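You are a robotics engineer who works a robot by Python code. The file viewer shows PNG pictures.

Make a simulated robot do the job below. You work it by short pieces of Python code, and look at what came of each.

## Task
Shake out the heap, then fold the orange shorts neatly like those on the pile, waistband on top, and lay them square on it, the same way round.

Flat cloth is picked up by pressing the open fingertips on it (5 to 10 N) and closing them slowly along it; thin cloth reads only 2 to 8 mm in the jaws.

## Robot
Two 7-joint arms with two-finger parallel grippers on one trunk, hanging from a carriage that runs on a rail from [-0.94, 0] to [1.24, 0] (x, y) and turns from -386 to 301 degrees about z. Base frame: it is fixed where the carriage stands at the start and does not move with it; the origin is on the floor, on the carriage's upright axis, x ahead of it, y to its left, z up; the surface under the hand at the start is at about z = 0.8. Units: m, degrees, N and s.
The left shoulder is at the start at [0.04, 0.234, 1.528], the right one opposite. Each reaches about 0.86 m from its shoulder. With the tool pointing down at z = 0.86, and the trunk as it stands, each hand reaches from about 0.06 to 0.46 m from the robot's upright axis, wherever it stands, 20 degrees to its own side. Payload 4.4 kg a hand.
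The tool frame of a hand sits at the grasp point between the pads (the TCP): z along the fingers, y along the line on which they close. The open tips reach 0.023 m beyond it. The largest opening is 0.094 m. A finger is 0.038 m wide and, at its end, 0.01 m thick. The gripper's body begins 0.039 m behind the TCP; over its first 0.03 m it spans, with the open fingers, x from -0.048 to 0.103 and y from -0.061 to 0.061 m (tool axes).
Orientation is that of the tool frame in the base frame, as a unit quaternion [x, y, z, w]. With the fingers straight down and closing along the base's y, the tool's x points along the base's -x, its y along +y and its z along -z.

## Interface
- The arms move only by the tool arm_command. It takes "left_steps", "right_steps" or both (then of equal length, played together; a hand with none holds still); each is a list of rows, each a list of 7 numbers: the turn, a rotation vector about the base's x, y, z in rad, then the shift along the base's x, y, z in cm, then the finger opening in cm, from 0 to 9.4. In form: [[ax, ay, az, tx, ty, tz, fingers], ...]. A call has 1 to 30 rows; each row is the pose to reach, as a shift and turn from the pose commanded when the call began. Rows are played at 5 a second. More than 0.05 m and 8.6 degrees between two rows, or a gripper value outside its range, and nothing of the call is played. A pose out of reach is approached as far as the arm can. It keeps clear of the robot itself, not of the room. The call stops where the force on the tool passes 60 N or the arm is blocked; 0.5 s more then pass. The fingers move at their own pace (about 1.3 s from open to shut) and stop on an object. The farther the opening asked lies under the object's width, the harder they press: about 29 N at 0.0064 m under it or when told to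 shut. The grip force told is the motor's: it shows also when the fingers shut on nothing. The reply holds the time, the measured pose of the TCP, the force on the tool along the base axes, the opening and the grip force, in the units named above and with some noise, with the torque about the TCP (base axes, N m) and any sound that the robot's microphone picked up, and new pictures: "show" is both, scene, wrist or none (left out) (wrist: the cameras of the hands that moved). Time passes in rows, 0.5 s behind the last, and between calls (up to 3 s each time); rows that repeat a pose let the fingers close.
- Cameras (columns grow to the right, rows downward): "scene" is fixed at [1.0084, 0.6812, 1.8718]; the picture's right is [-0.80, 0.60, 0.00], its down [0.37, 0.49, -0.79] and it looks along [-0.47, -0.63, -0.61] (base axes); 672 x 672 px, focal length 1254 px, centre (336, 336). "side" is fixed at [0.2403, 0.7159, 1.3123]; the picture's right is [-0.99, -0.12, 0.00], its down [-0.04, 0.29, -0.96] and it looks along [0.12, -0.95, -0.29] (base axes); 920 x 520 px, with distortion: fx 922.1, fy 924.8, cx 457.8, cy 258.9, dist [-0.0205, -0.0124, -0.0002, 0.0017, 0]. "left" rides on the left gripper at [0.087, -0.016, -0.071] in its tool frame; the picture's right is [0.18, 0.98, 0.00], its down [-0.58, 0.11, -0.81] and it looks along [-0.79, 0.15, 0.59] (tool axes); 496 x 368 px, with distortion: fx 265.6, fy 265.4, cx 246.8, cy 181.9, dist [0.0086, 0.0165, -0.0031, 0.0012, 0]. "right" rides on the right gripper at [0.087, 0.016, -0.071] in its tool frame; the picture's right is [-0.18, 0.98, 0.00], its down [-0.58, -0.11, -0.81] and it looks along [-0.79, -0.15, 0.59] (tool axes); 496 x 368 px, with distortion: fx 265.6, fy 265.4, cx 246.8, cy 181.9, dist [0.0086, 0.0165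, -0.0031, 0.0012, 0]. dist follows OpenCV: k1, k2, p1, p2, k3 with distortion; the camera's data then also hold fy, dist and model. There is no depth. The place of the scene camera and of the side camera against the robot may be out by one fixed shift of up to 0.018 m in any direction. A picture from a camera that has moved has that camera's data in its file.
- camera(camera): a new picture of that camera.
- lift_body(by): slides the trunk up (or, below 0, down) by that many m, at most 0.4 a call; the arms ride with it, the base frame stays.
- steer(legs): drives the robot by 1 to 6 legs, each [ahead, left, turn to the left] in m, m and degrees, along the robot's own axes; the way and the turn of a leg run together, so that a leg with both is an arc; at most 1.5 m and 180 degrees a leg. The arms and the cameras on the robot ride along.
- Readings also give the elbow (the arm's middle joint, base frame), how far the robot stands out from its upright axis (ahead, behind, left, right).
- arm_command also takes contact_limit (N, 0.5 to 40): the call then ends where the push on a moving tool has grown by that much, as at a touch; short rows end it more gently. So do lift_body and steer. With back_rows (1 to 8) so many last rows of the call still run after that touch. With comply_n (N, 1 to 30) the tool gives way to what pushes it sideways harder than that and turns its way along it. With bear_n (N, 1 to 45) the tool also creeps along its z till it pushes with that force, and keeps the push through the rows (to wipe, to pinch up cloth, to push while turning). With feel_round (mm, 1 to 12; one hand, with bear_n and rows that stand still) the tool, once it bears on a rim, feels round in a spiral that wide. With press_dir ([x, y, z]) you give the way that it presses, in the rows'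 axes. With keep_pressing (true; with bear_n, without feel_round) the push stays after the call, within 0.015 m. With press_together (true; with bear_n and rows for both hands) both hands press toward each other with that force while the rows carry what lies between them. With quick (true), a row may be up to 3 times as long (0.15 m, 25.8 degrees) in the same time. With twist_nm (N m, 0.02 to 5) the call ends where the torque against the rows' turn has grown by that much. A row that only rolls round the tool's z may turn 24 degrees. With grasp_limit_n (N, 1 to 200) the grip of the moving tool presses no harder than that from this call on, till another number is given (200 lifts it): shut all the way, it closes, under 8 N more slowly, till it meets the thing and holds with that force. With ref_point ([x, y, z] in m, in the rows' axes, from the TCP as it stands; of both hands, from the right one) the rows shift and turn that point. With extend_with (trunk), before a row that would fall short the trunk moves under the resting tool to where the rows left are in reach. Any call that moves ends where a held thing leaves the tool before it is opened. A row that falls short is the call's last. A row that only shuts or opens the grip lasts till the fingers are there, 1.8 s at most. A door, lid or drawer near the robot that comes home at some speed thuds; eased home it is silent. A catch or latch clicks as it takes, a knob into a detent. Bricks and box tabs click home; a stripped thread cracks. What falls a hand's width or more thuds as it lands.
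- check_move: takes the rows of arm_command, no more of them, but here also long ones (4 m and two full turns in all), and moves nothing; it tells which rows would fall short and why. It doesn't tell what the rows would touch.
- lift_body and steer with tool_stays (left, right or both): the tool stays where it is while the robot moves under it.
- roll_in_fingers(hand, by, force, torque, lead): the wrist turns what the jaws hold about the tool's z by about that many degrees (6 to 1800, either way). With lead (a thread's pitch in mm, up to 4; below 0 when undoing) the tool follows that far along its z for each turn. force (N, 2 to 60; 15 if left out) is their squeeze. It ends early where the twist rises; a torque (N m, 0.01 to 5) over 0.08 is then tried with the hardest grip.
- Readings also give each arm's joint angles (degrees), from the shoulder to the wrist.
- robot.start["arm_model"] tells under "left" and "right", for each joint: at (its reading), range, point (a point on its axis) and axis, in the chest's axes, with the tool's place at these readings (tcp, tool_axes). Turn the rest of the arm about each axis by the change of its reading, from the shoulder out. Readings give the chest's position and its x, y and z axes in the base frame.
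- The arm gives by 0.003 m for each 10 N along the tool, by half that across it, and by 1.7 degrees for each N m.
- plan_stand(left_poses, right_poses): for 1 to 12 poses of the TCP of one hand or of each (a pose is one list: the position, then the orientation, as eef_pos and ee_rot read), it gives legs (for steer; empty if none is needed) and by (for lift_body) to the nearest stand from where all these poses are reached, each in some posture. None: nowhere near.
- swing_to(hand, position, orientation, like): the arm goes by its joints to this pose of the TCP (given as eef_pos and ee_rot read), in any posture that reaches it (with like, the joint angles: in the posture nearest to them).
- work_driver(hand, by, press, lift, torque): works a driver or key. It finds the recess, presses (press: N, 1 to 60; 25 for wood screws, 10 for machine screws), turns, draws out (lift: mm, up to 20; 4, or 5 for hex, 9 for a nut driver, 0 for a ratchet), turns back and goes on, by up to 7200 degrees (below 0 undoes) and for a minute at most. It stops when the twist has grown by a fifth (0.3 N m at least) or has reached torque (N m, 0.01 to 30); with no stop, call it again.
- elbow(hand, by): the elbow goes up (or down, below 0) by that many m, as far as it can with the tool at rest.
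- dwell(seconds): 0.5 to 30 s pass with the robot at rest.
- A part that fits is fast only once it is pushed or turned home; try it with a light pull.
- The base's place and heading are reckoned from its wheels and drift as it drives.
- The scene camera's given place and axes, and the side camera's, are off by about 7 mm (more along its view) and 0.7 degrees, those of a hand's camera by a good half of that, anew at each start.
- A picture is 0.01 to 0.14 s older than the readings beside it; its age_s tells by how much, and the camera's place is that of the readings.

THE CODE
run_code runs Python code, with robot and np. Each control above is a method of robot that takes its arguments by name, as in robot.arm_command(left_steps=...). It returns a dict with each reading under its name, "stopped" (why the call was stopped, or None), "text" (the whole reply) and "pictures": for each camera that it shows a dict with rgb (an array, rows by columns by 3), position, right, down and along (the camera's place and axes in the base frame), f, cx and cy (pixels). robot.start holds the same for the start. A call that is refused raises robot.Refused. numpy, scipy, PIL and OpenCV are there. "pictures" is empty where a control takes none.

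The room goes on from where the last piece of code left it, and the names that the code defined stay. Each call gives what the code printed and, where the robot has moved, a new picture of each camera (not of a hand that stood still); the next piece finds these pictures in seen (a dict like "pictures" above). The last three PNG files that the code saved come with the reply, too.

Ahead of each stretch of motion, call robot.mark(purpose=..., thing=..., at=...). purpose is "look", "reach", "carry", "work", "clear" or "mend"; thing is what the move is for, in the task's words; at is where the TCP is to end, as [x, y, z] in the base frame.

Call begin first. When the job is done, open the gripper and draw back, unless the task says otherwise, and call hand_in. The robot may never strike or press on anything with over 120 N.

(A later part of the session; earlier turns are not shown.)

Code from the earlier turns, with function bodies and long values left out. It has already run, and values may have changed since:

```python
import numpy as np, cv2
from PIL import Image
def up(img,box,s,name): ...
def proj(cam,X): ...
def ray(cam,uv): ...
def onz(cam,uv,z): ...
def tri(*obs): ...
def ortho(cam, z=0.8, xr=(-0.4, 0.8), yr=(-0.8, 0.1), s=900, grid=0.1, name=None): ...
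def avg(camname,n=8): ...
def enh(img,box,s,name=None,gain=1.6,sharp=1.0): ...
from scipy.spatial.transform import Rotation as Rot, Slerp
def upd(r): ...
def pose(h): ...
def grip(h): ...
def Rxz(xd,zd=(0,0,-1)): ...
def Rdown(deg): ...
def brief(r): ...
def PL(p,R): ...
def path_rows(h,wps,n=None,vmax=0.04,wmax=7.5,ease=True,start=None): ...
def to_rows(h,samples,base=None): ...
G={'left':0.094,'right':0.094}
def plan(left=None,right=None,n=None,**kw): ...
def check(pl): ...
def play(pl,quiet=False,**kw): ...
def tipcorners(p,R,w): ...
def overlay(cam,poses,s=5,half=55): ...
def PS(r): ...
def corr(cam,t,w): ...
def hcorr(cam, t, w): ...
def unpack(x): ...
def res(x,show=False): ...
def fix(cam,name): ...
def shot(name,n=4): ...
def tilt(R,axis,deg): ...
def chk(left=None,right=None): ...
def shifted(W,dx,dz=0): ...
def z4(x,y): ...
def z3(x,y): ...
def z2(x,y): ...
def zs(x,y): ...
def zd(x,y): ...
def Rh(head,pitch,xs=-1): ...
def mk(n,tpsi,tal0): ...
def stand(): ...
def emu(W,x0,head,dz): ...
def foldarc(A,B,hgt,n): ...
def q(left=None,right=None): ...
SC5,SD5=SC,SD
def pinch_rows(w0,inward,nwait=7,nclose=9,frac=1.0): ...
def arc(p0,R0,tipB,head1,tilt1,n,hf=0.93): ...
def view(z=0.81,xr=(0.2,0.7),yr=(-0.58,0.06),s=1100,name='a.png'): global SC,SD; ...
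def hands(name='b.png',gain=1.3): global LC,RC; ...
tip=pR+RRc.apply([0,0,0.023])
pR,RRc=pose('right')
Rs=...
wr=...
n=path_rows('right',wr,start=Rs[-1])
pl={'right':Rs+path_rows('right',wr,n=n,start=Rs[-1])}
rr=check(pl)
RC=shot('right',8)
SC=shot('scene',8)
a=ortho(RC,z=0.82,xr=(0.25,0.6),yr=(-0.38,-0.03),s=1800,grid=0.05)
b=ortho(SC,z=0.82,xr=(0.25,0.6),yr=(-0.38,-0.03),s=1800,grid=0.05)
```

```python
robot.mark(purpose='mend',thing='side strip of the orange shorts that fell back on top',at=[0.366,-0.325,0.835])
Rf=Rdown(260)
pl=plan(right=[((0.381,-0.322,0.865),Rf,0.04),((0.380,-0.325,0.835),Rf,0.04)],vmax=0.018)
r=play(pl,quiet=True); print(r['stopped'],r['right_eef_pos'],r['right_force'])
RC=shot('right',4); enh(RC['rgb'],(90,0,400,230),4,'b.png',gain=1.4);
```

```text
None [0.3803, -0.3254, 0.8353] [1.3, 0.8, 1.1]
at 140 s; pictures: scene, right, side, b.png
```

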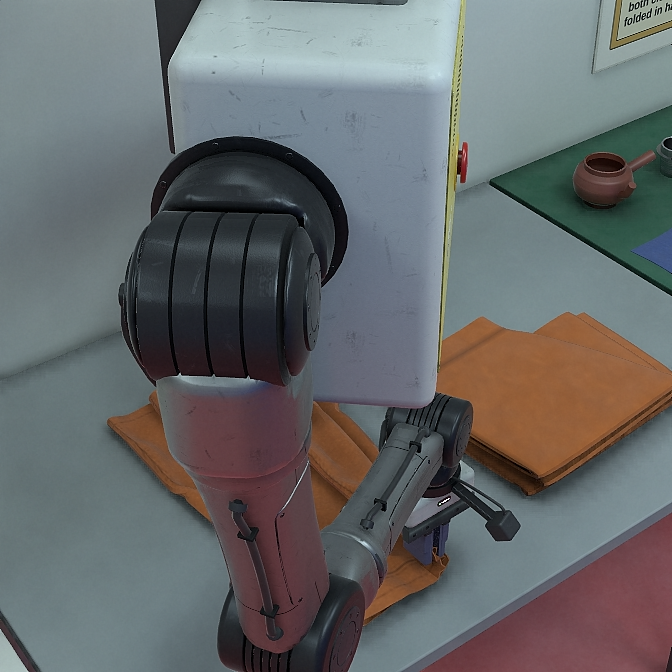

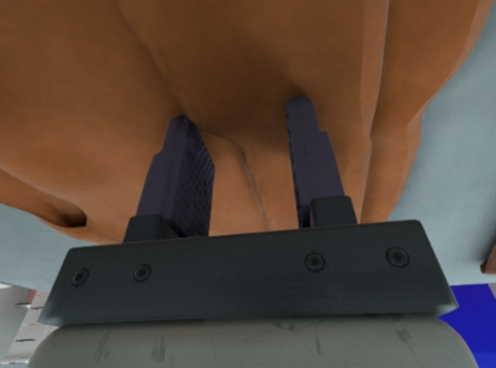

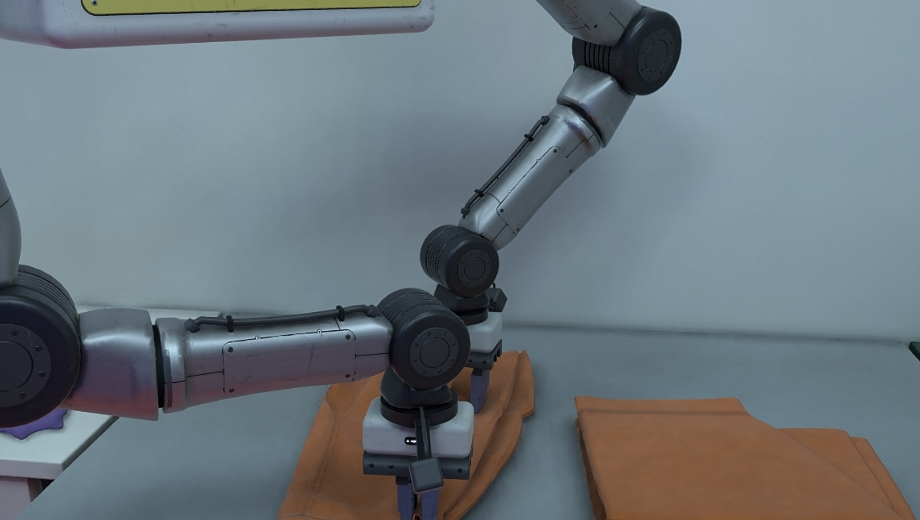

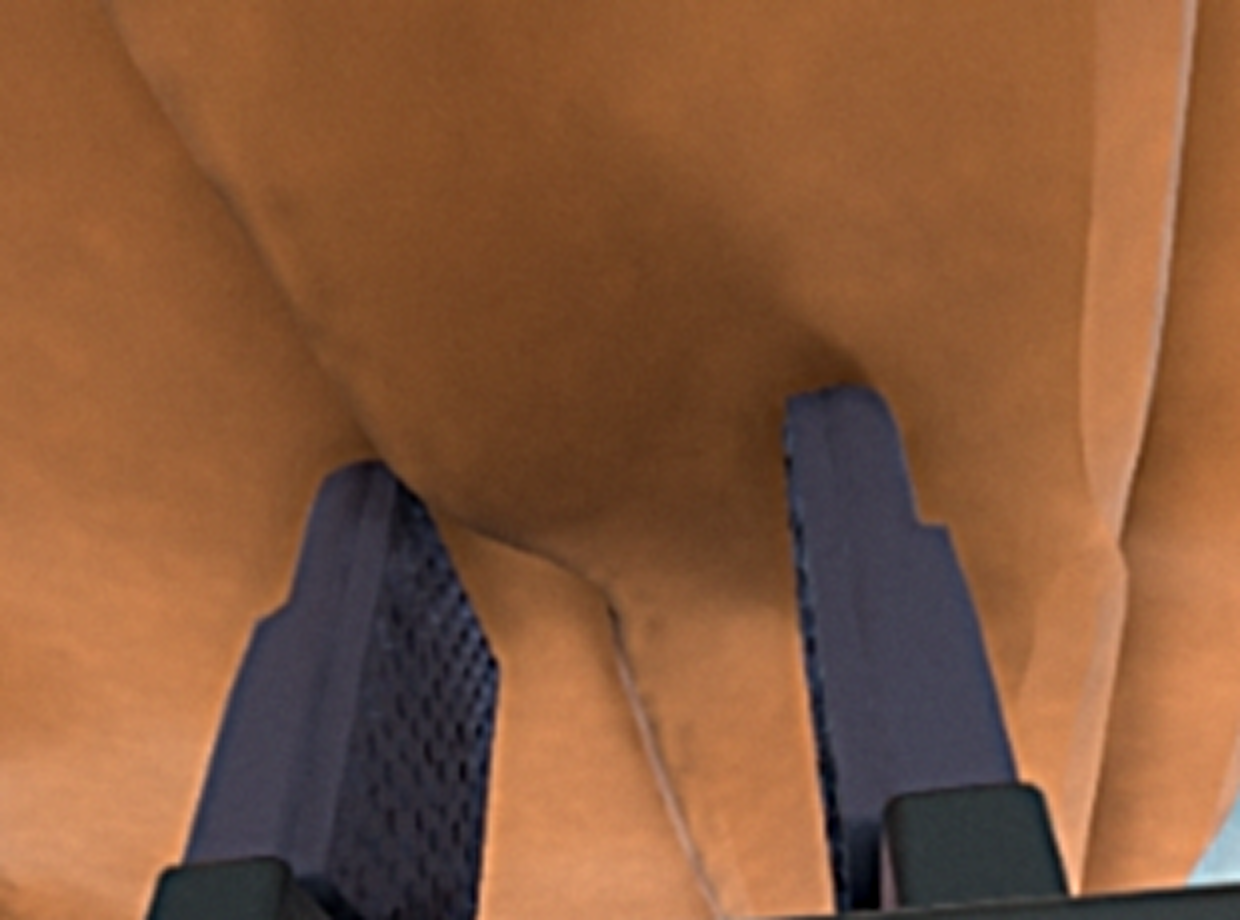

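```python
a=np.radians(-10); inward=np.array([-np.cos(a),-np.sin(a)]); rows=[]
for g in np.linspace(4.0,0,8)[1:]:
    d=inward*(4.0-max(g,0.4))/2; rows.append([0,0,0,float(d[0]),float(d[1]),-0.15,float(g)])
rows+= [rows[-1]]*2
r=upd(robot.arm_command(right_steps=rows)); G['right']=0; print(r['right_eef_pos'],r['right_force'],r['right_grip_width'],r['right_grip_force'])
RC=shot('right',4); enh(RC['rgb'],(90,0,400,230),4,'b.png',gain=1.4);
```

```text
[0.3625, -0.3227, 0.834] [2.4, -0.2, 0.1] 0.0065 0.1
at 142 s; pictures: scene, right, side, b.png
```

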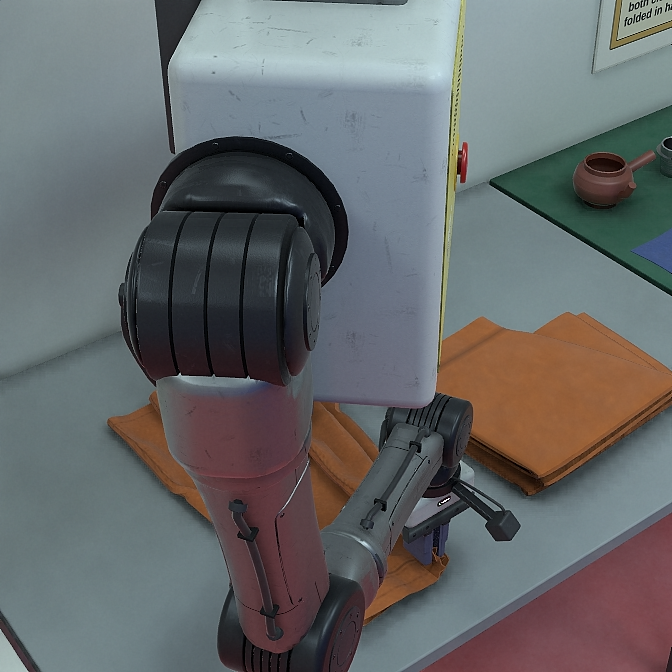

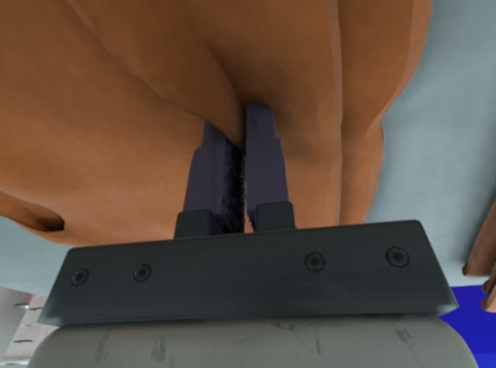

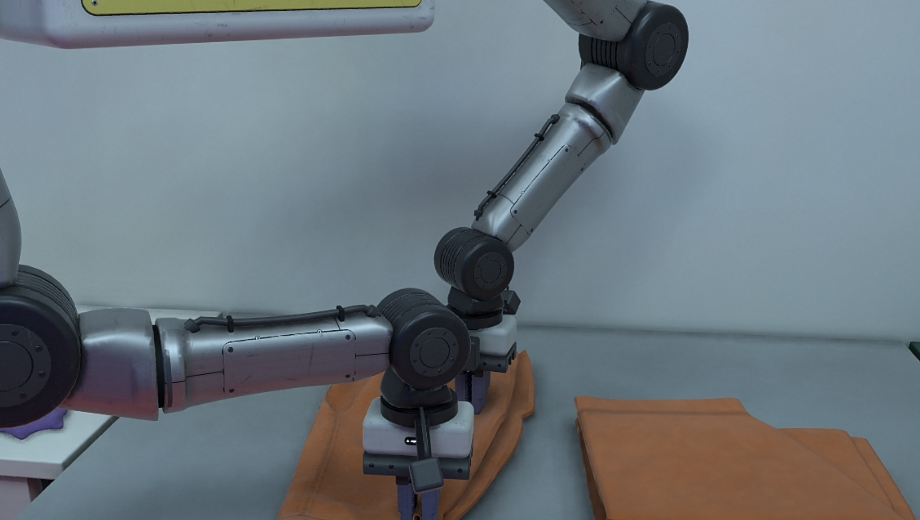

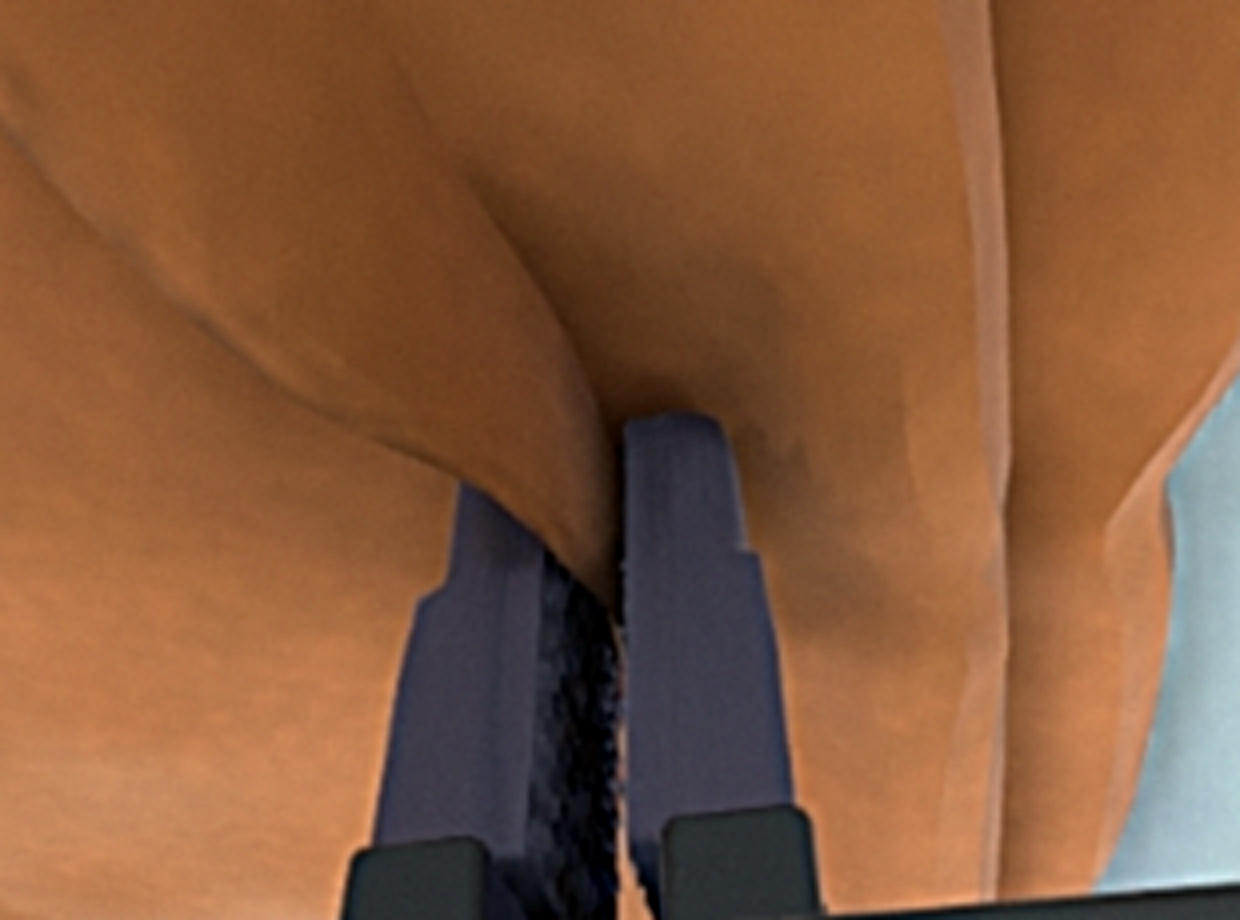

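```python
robot.mark(purpose='mend',thing='side strip of the orange shorts: turn it back out',at=[0.277,-0.32,0.856])
pR,RRc=pose('right')
Rs=[(pR,RRc,0)]*2
for (x,z,tl) in [(0.360,0.822,0),(0.352,0.840,-2),(0.340,0.857,-5),(0.323,0.867,-9),(0.305,0.863,-13),(0.292,0.851,-17),(0.284,0.839,-20),(0.282,0.834,-20)]:
    R=tilt(Rdown(260+12*(-tl/20)),(0,1,0),tl); Rs.append((np.array([x,-0.321,z])-R.apply([0,0,0.023]),R,0))
pl={'right':Rs}; rr=check(pl)
if 'every row' in rr['text']:
    r=play(pl); SD=shot('side',4); RC=shot('right',4); enh(SD['rgb'],(400,300,610,520),5,'a.png',gain=1.5); enh(RC['rgb'],(60,0,400,230),3.5,'b.png',gain=1.4)
```

```text
every row is in reach
time: 144.4
left_eef_pos: [0.3818, -0.0425, 0.8505]
left_ee_rot: [0.695, 0.719, 0.005, 0.001]
left_force: [0.9, -2.3, 1.0]
left_moment: [0.04, 0.26, -0.04]
left_grip_width: 0.0078
left_grip_force: 26.2
left_joint angles: [-1.9, -4.2, -107.2, 83.1, -0.5, -88.3, 62.3]
left_elbow: [0.662, 0.117, 1.057]
right_eef_pos: [0.2739, -0.3202, 0.8553]
right_ee_rot: [0.708, -0.685, 0.123, -0.122]
right_force: [2.1, 1.9, 0.1]
right_moment: [0.25, 0.27, -0.1]
right_grip_width: 0.0024
right_grip_force: 29.3
right_joint angles: [-18.5, 74.4, -75.2, 106.1, -49.6, -23.0, -4.7]
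right_elbow: [0.13, -0.4319, 1.302]
right joints allow a turn about the tool's z of: [360.0, -180.0]
trunk travel left (down, up): [-0.565, 0.205]
robot x, y, heading: [0.5286, 0.0028, -43.1]
stands out: [0.28, 0.18, 0.3, 0.66]
chest position: [0.5274, 0.0001, 1.4276]
chest axes: [[0.7293, -0.6842, 0.0], [0.6842, 0.7293, -0.0001], [0.0, 0.0001, 1.0]]
at 144 s; pictures: scene, right, side, a.png, b.png
```

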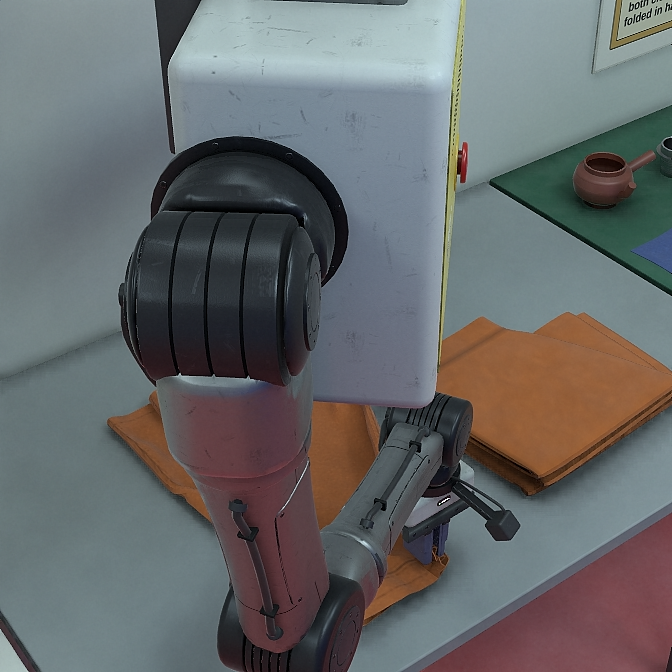

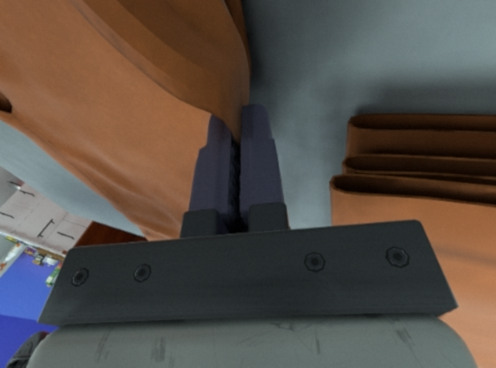

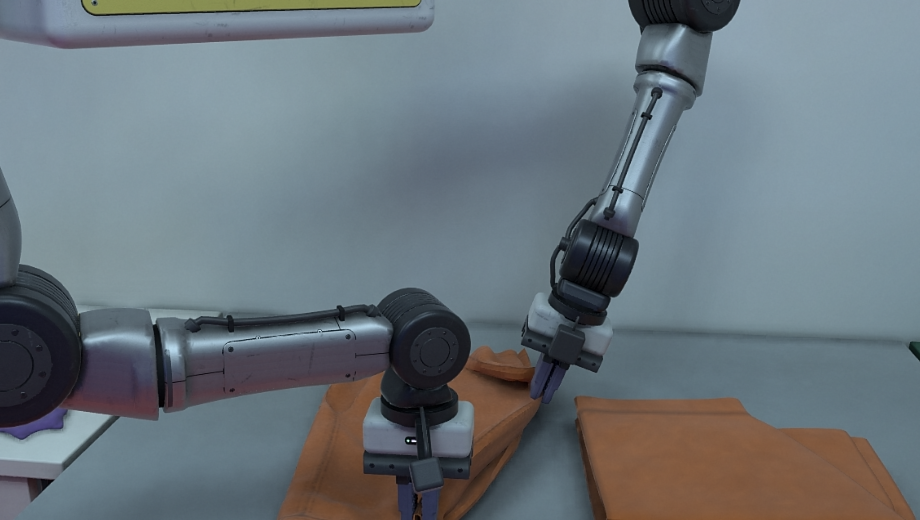

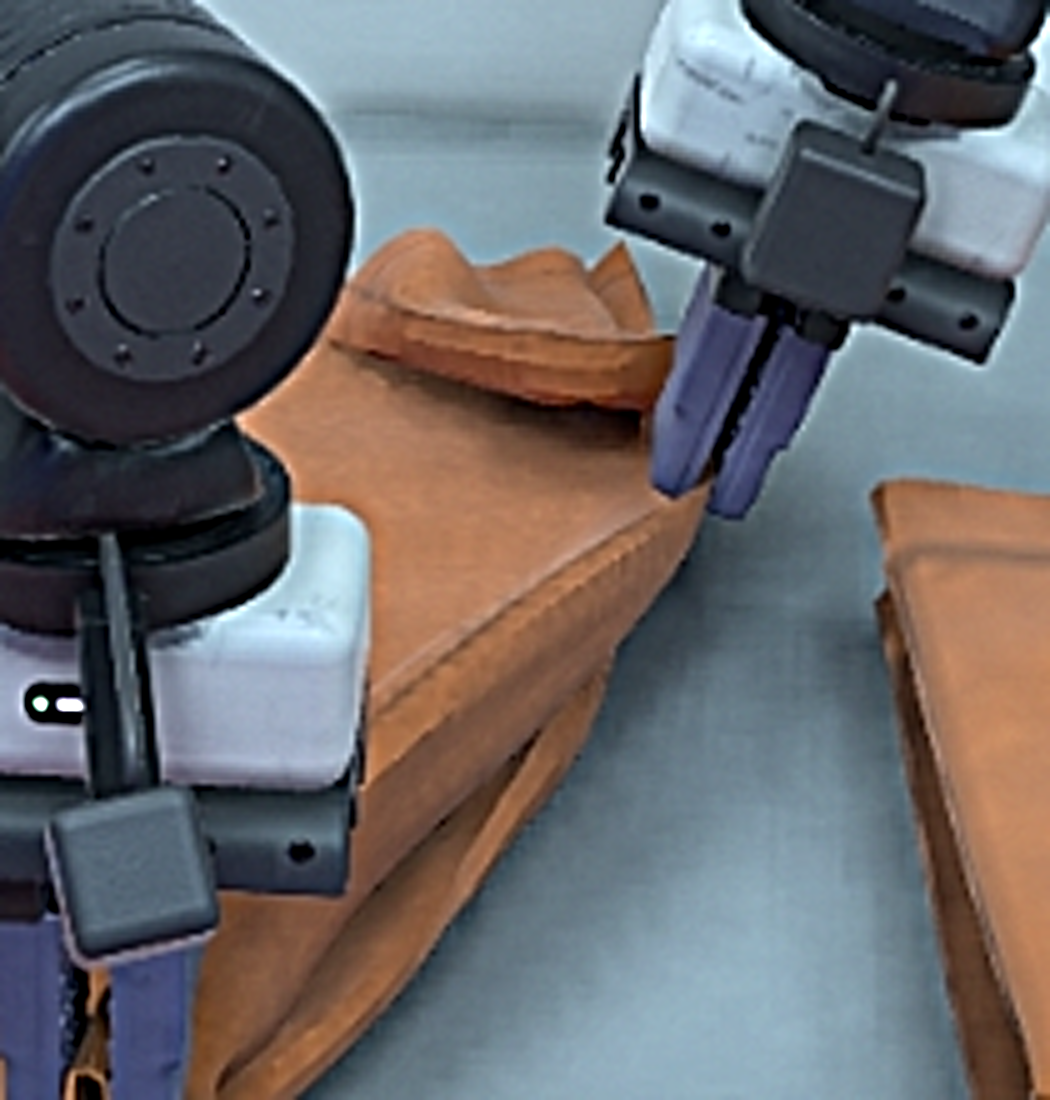

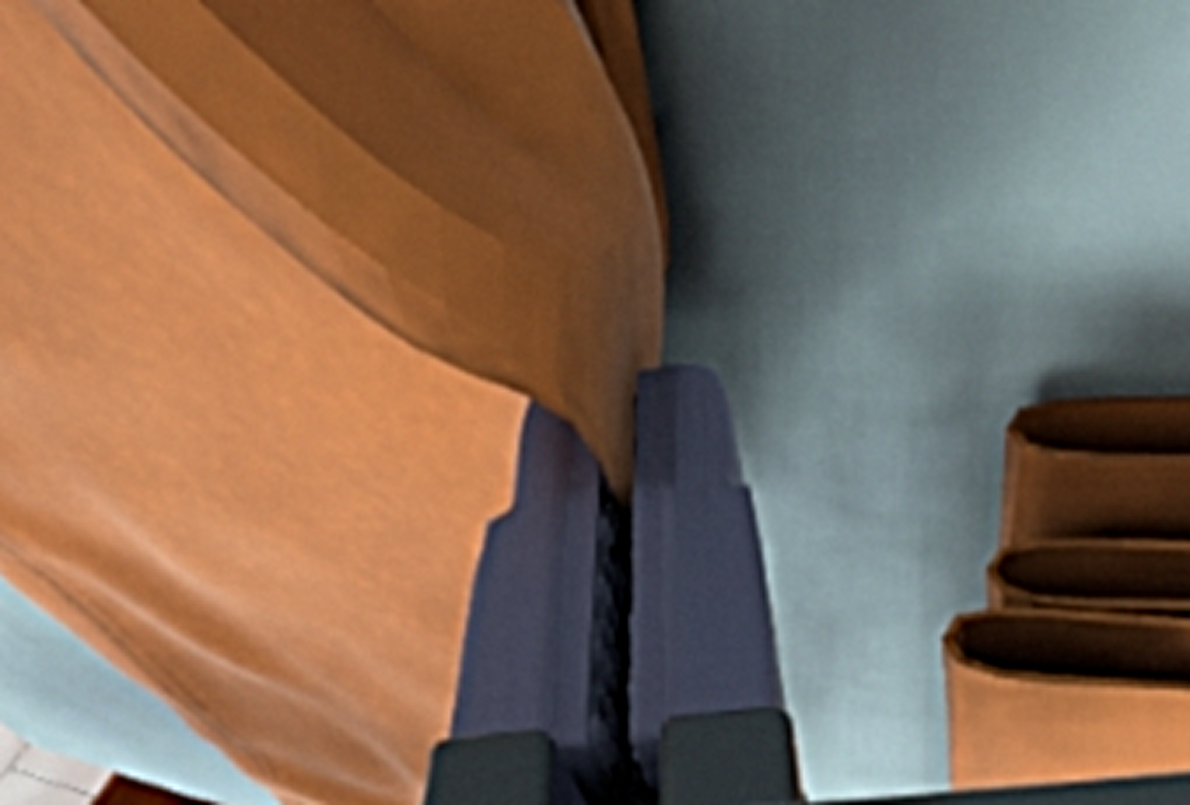

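```python
# poses wanted afterwards, facing the wall
def RW(side,tl):   # closing across the waist edge, camera outward; tl>0: top leans toward the robot (+y)
    return tilt(Rdown(0 if side=='left' else 180),(1,0,0),-tl)
for x0,dz in [(0.527,0.1),(0.45,0.1),(0.45,0.05)]:
    Lw=[((0.515,-0.02,0.93),RW('left',0),0.05),((0.515,-0.02,0.826),RW('left',0),0),((0.515,-0.2,1.1),RW('left',0),0),((0.515,-0.37,1.36),RW('left',0),0),((0.515,-0.25,1.18),RW('left',0),0),((0.515,-0.15,1.08),RW('left',0),0),((0.515,-0.28,0.95),RW('left',-25),0),((0.515,-0.42,0.85),RW('left',-50),0),((0.515,-0.46,0.88),RW('left',-50),0)]
    Rw=[(np.array(p)-[0.14,0,0],Rot.from_matrix(R.as_matrix()@np.diag([-1,-1,1])),g) for p,R,g in Lw]
    pre=lambda h:[(pose(h)[0]+[0.05,0,0.12],pose(h)[1],0.05)]
    print(x0,dz,q(pre('left')+emu(Lw,x0,-90,dz),pre('right')+emu(Rw,x0,-90,dz)))
```

```text
0.527 0.1 left hand would fall short: row 9, 10 (row 9: the arm is stretched; short by 0.076 m and 11.0 degrees; the last pose is in reach with the trunk moved by -0.3 m; with extend_with the robot looks for a place from which the rows are 
0.45 0.1 left hand would fall short: row 9, 10 (row 9: the arm is stretched; short by 0.059 m and 8.0 degrees; the last pose is in reach with the trunk moved by -0.25 m; with extend_with the robot looks for a place from which the rows are 
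0.45 0.05 left hand would fall short: row 9, 10 (row 9: the arm is stretched; short by 0.032 m and 4.0 degrees; the last pose is in reach with the trunk moved by -0.2 m; with extend_with the robot looks for a place from which the rows are i
at 144 s; pictures: scene, side
```

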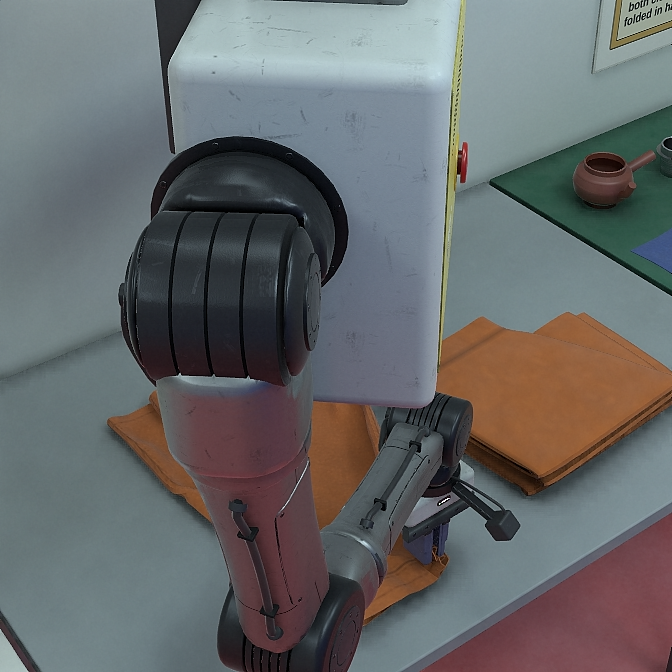

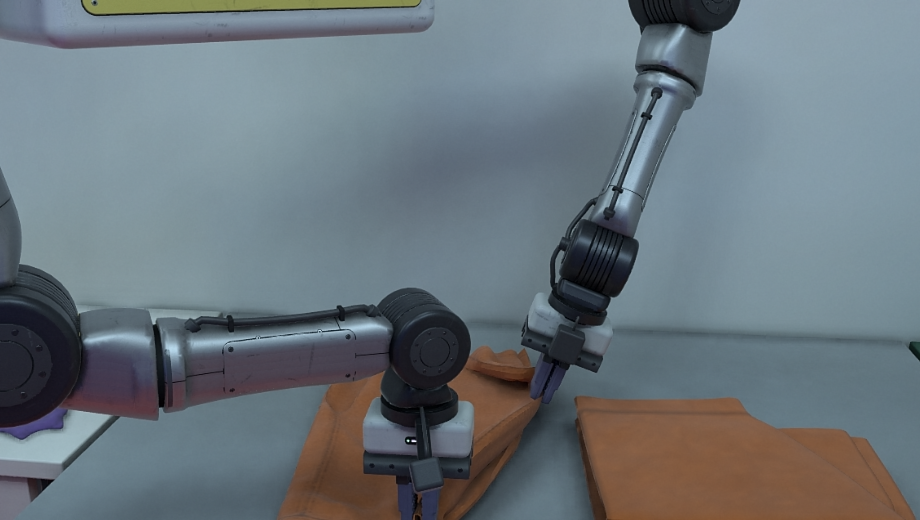

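```python
for x0,dz in [(0.527,0.0),(0.45,0.0),(0.45,0.03)]:
    Lw=[((0.515,-0.02,0.93),RW('left',0),0.05),((0.515,-0.02,0.826),RW('left',0),0),((0.515,-0.12,0.93),RW('left',0),0),((0.515,-0.24,1.08),RW('left',0),0),((0.515,-0.35,1.36),RW('left',0),0),((0.515,-0.23,1.18),RW('left',-15),0),((0.515,-0.12,1.08),RW('left',-30),0),((0.515,-0.25,0.95),RW('left',-35),0),((0.515,-0.37,0.85),RW('left',-45),0),((0.515,-0.41,0.88),RW('left',-45),0)]
    Rw=[(np.array(p)-[0.14,0,0],Rot.from_matrix(R.as_matrix()@np.diag([-1,-1,1])),g) for p,R,g in Lw]
    print(x0,dz,q(pre('left')+emu(Lw,x0,-90,dz),pre('right')+emu(Rw,x0,-90,dz)))
```

```text
0.527 0.0 right hand would fall short: row 6, 7, 8, 9 (row 6: joint 4 at its end (1 is at the shoulder); short by 0.28 m and 0.0 degrees; another posture of the arm reaches the last pose; with extend_with the robot looks for a place from wh
0.45 0.0 every row is in reach
0.45 0.03 every row is in reach
at 144 s; pictures: scene, side
```

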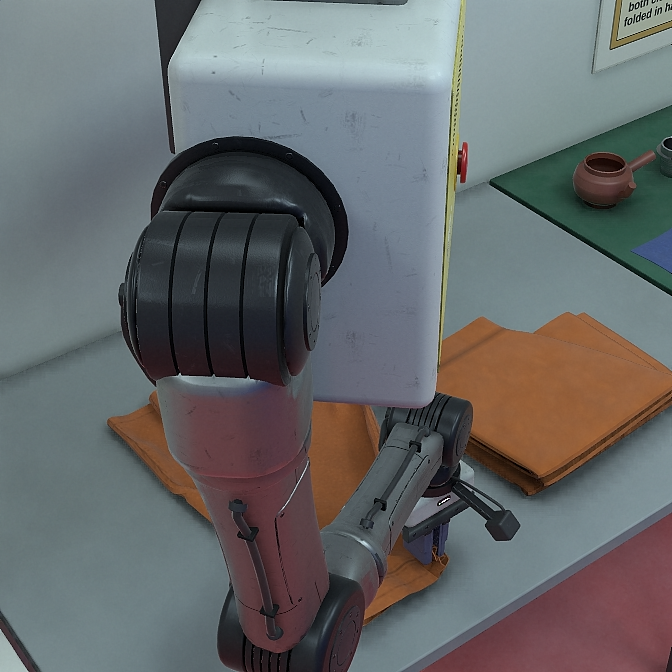

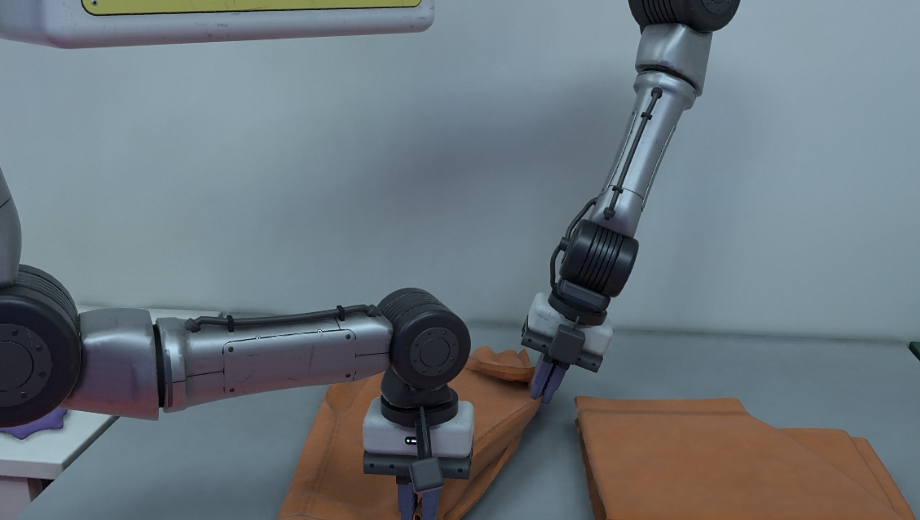

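```python
robot.mark(purpose='clear',thing='side seam of the orange shorts',at=[0.55,-0.05,0.925])
pL,RLc=pose('left'); pR,RRc=pose('right')
def at(tip,R,g): return (np.array(tip,float)-R.apply([0,0,0.023]),R,g)
R8=tilt(Rdown(92),(0,1,0),5)
Ls=[at((0.380,-0.0425,0.823),RLc,0.0),at((0.376,-0.0425,0.820),R8,0.02),at((0.370,-0.043,0.819),R8,0.02),at((0.358,-0.044,0.819),R8,0.02),at((0.349,-0.045,0.823),R8,0.02),at((0.347,-0.045,0.845),R8,0.02),at((0.355,-0.04,0.875),R8,0.025)]
Rs=[(pR+[0,0,-0.003],RRc,0),(pR+[-0.001,0,-0.006],RRc,0),(pR+[-0.002,0,-0.007],RRc,0),(pR+[-0.002,0,-0.007],RRc,0.02),(pR+[-0.004,-0.002,-0.002],RRc,0.02),(pR+[-0.012,-0.004,0.02],RRc,0.02),(pR+[-0.008,-0.002,0.05],RRc,0.025)]
wl=emu([((0.55,-0.05,0.925),Rdown(0),0.05)],0.45,-90,0); wr=emu([((0.33,-0.05,0.925),Rdown(180),0.05)],0.45,-90,0)
print(wl[0][0],wr[0][0])
n=max(path_rows('left',wl,start=Ls[-1]),path_rows('right',wr,start=Rs[-1]))
pl={'left':Ls+path_rows('left',wl,n=n,start=Ls[-1]),'right':Rs+path_rows('right',wr,n=n,start=Rs[-1])}
rr=check(pl)
if 'every row' in rr['text']:
    r=play(pl,quiet=True); print(r['stopped'])
    robot.mark(purpose='reach',thing='both ends of the waistband of the orange shorts',at=[0.515,-0.02,0.826])
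    r=upd(robot.steer(legs=[[0,0,-46.9],[0,-0.08,0]])); print(r['text'])
    view(); hands()
```

```text
[0.63228457 0.03881984 0.925     ] [ 0.48176119 -0.12162551  0.925     ]
every row is in reach
None
time: 151.7
left_eef_pos: [0.5472, -0.0492, 0.9253]
left_ee_rot: [1.0, 0.001, 0.001, 0.001]
left_force: [0.4, -0.2, 2.2]
left_moment: [0.18, -0.13, -0.16]
left_grip_width: 0.0503
left_grip_force: 0.0
left_joint angles: [28.2, 29.4, -119.9, 127.9, 11.3, -89.6, 26.4]
left_elbow: [0.841, -0.188, 1.121]
right_eef_pos: [0.3265, -0.0494, 0.9252]
right_ee_rot: [-0.001, 1.0, 0.0, -0.003]
right_force: [1.3, 0.4, 0.1]
right_moment: [0.03, 0.24, 0.05]
right_grip_width: 0.0496
right_grip_force: 0.1
right_joint angles: [-13.2, 37.2, -73.2, 129.2, -2.9, -90.3, -13.6]
right_elbow: [0.011, 0.025, 1.118]
trunk travel left (down, up): [-0.565, 0.205]
robot x, y, heading: [0.441, 0.0014, -90.4]
stands out: [0.28, 0.09, 0.47, 0.51]
chest position: [0.4473, 0.0005, 1.428]
chest axes: [[-0.003, -1.0, 0.0], [1.0, -0.003, -0.0003], [0.0003, 0.0, 1.0]]
at 152 s; pictures: scene, right, left, side, a.png, b.png
```

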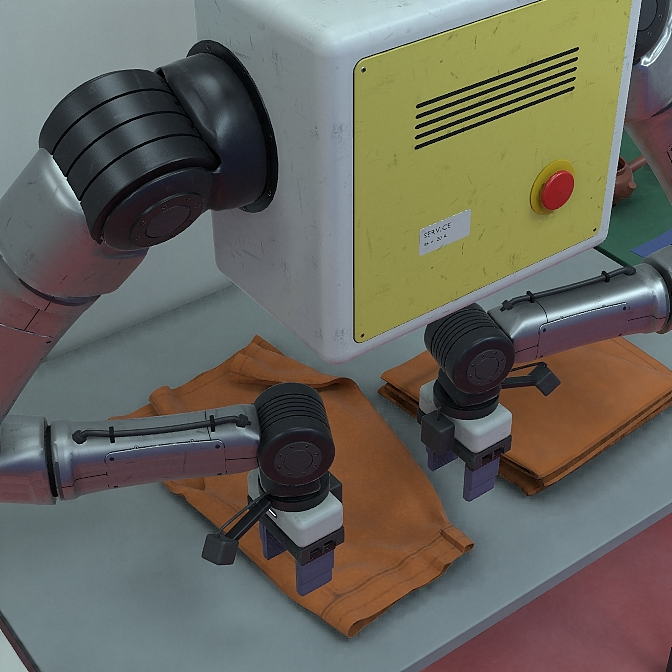

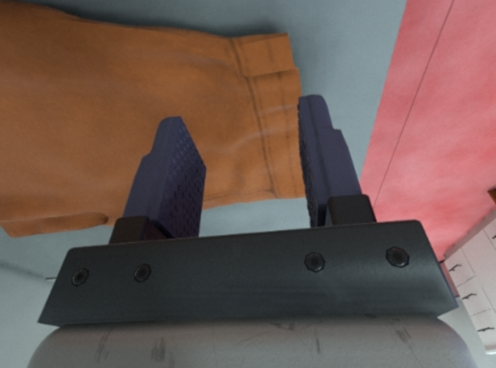

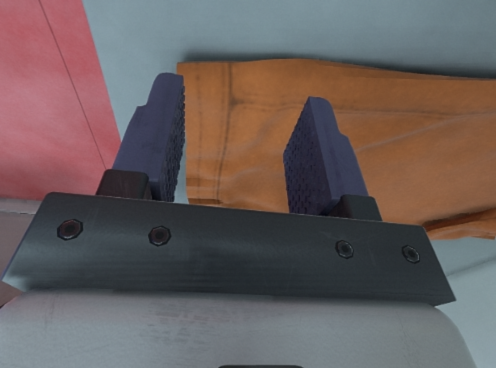

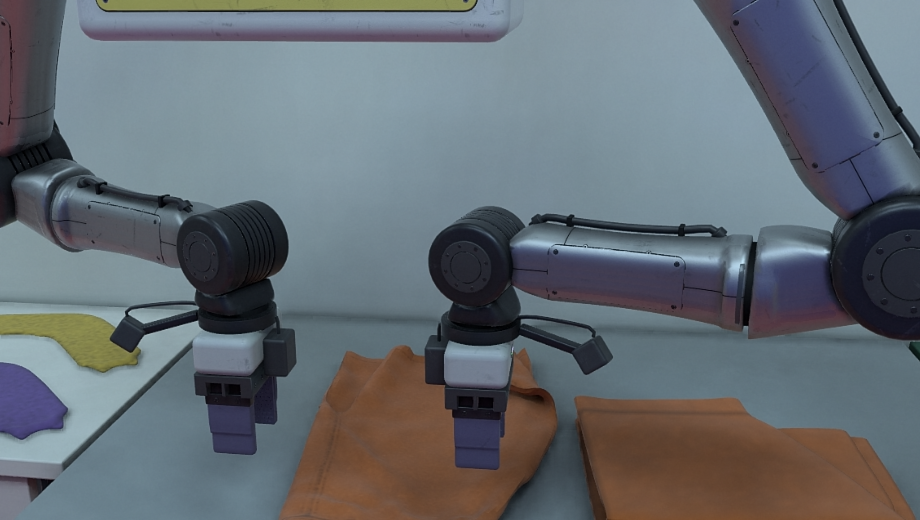

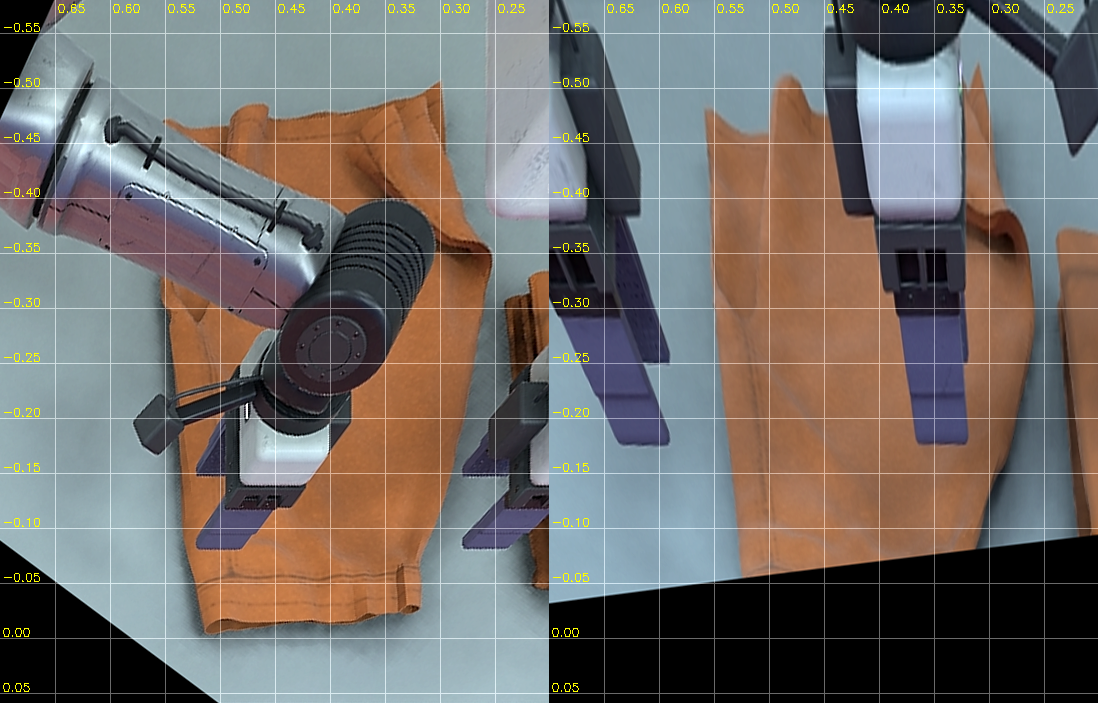

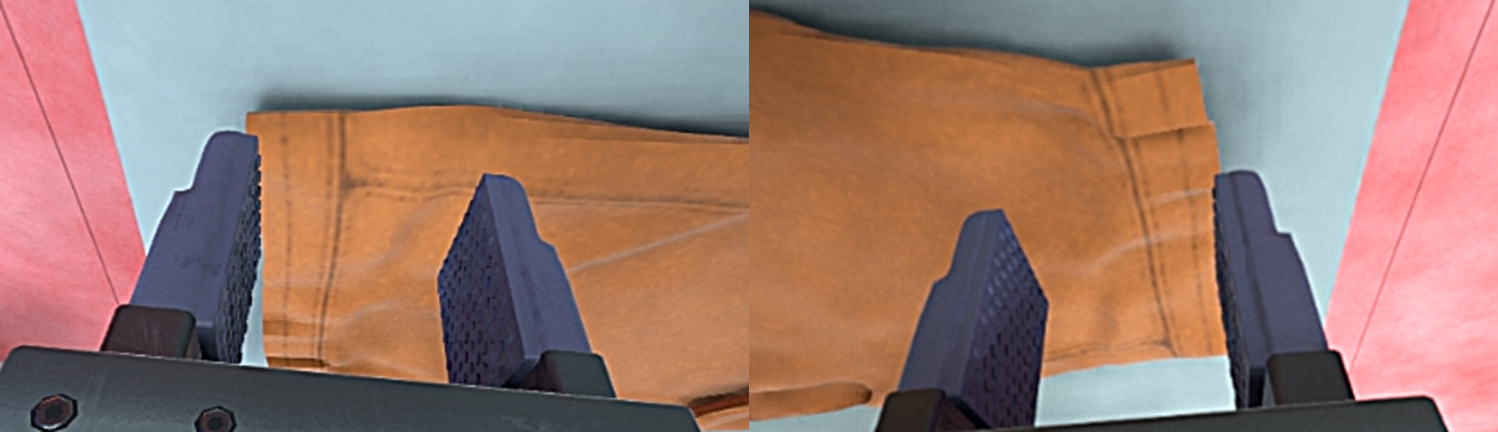

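```python
SC=shot('scene',10); LC=shot('left',6); RC=shot('right',6)
enh(SC['rgb'],(300,505,490,650),6,'a.png',gain=1.6)
a=ortho(LC,z=0.815,xr=(0.29,0.57),yr=(-0.12,0.04),s=2300,grid=0.02); b=ortho(RC,z=0.812,xr=(0.29,0.57),yr=(-0.12,0.04),s=2300,grid=0.02); c=ortho(SC,z=0.812,xr=(0.29,0.57),yr=(-0.12,0.04),s=2300,grid=0.02); d=ortho(SC5,z=0.805,xr=(0.29,0.57),yr=(-0.12,0.04),s=2300,grid=0.02)
Image.fromarray(np.clip(np.vstack([np.hstack([a,b]),np.hstack([c,d])])*1.4,0,255).astype(np.uint8)).save('b.png')
print(tri((SC,(472,543)),(RC,(288,33))),tri((SC,(348,632)),(LC,(177,62))))
```

```text
(array([ 0.32372079, -0.02310657,  0.81683259]), array([0.0014, 0.0014])) (array([ 0.51496146, -0.00713559,  0.81522066]), array([0.002, 0.002]))
at 152 s; pictures: a.png, b.png
```

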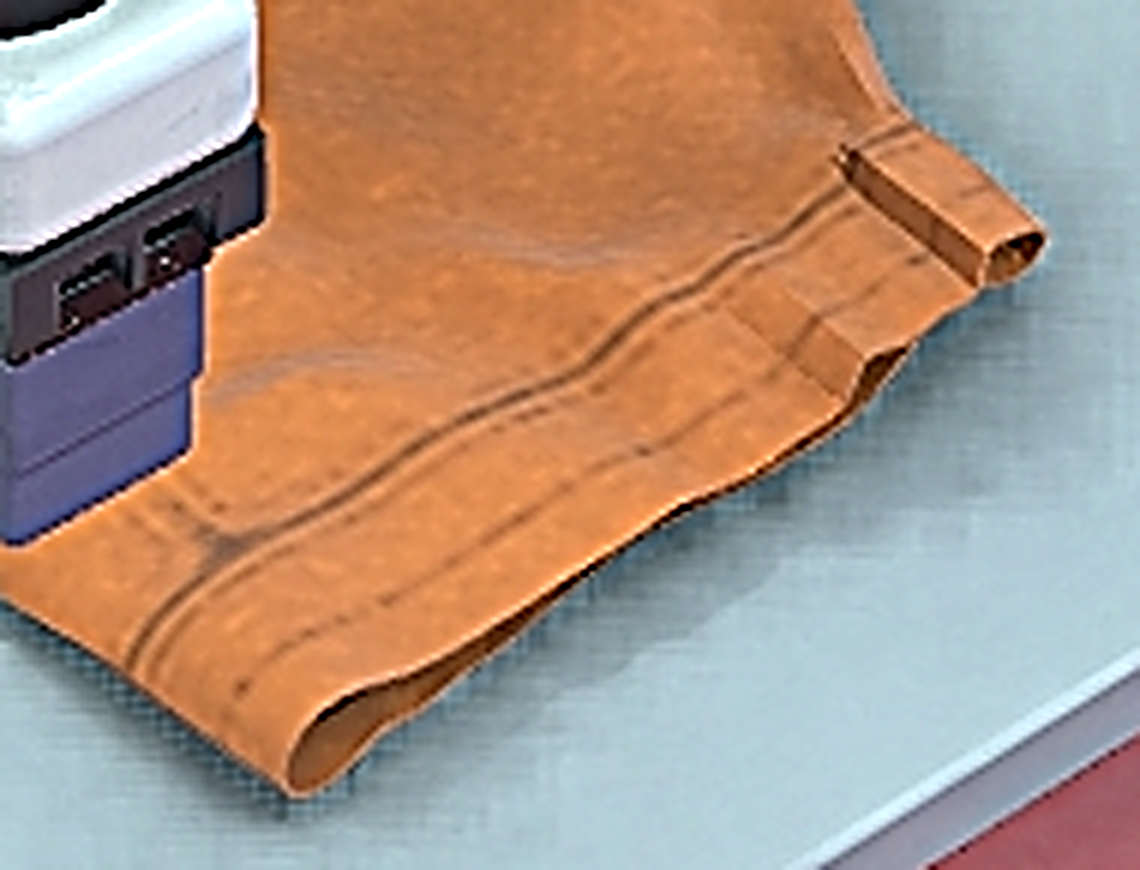

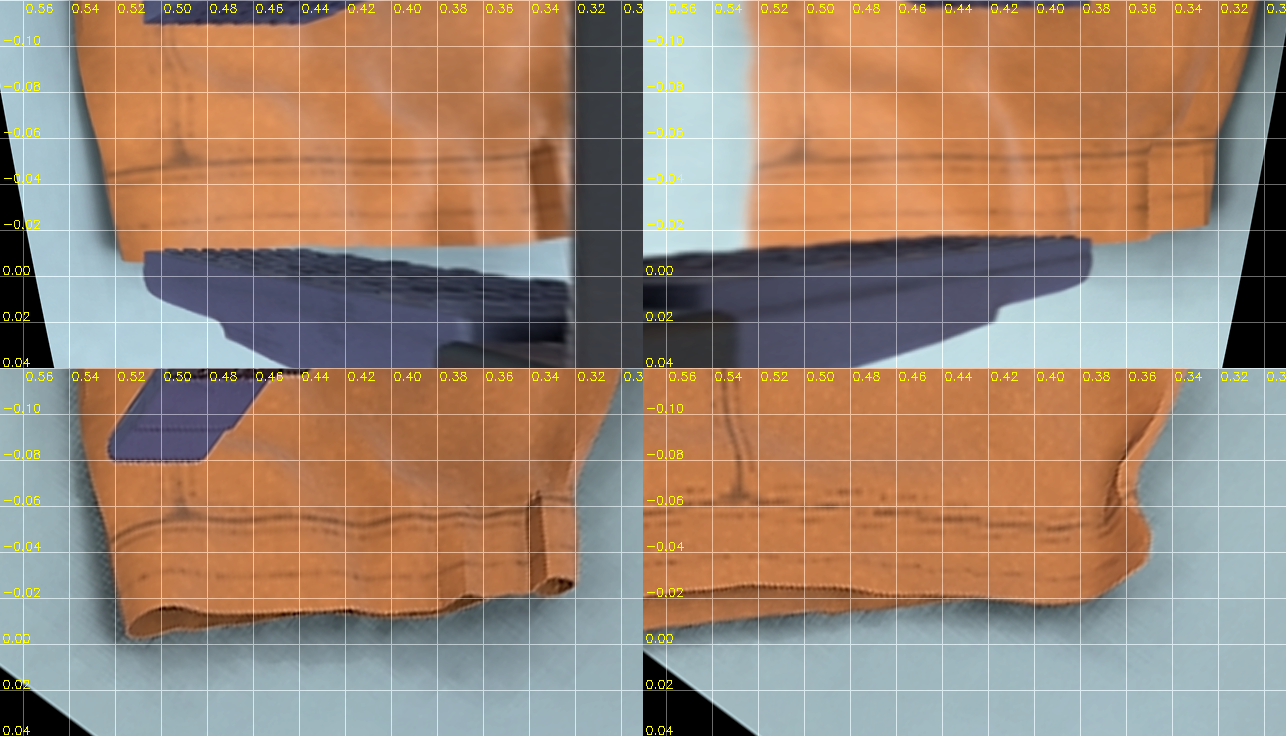

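```python
robot.mark(purpose='reach',thing='both ends of the waistband of the orange shorts',at=[0.505,-0.02,0.829])
RLp=tilt(Rdown(3),(1,0,0),-3); RRp=tilt(Rdown(183),(1,0,0),-5)
pl=plan(left=[((0.487,-0.021,0.86),RLp,0.054),((0.482,-0.0205,0.8292),RLp,0.054),((0.506,-0.019,0.8292),RLp,0.054)],right=[((0.345,-0.022,0.87),RRp,0.054),((0.36,-0.022,0.862),RRp,0.054)],vmax=0.016)
rr=check(pl)
if 'every row' in rr['text']:
    r=play(pl); hands(); SC=shot('scene',4); enh(SC['rgb'],(280,470,490,660),5,'a.png',gain=1.6)
```

```text
every row is in reach
time: 154.5
left_eef_pos: [0.5055, -0.0192, 0.8298]
left_ee_rot: [0.999, 0.026, 0.0, 0.024]
left_force: [-1.9, -1.3, -0.2]
left_moment: [0.12, -0.08, -0.07]
left_grip_width: 0.0534
left_grip_force: 0.0
left_joint angles: [19.8, 20.7, -119.7, 106.3, 5.0, -80.3, 30.0]
left_elbow: [0.788, -0.148, 1.084]
right_eef_pos: [0.3596, -0.022, 0.8619]
right_ee_rot: [-0.026, 0.999, -0.044, 0.0]
right_force: [0.3, -1.6, -0.1]
right_moment: [0.23, 0.05, -0.03]
right_grip_width: 0.0524
right_grip_force: 0.1
right_joint angles: [-14.8, 31.1, -77.6, 114.8, -13.2, -80.7, -11.9]
right_elbow: [0.046, 0.041, 1.101]
left joints allow a turn about the tool's z of: [230.0, -230.0]
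right joints allow a turn about the tool's z of: [150.0, -170.0]
trunk travel left (down, up): [-0.565, 0.205]
robot x, y, heading: [0.4406, 0.0014, -90.4]
stands out: [0.28, 0.1, 0.42, 0.47]
chest position: [0.4469, 0.0005, 1.428]
chest axes: [[-0.003, -1.0, 0.0], [1.0, -0.003, -0.0003], [0.0003, 0.0, 1.0]]
at 154 s; pictures: scene, right, left, side, b.png, a.png
```

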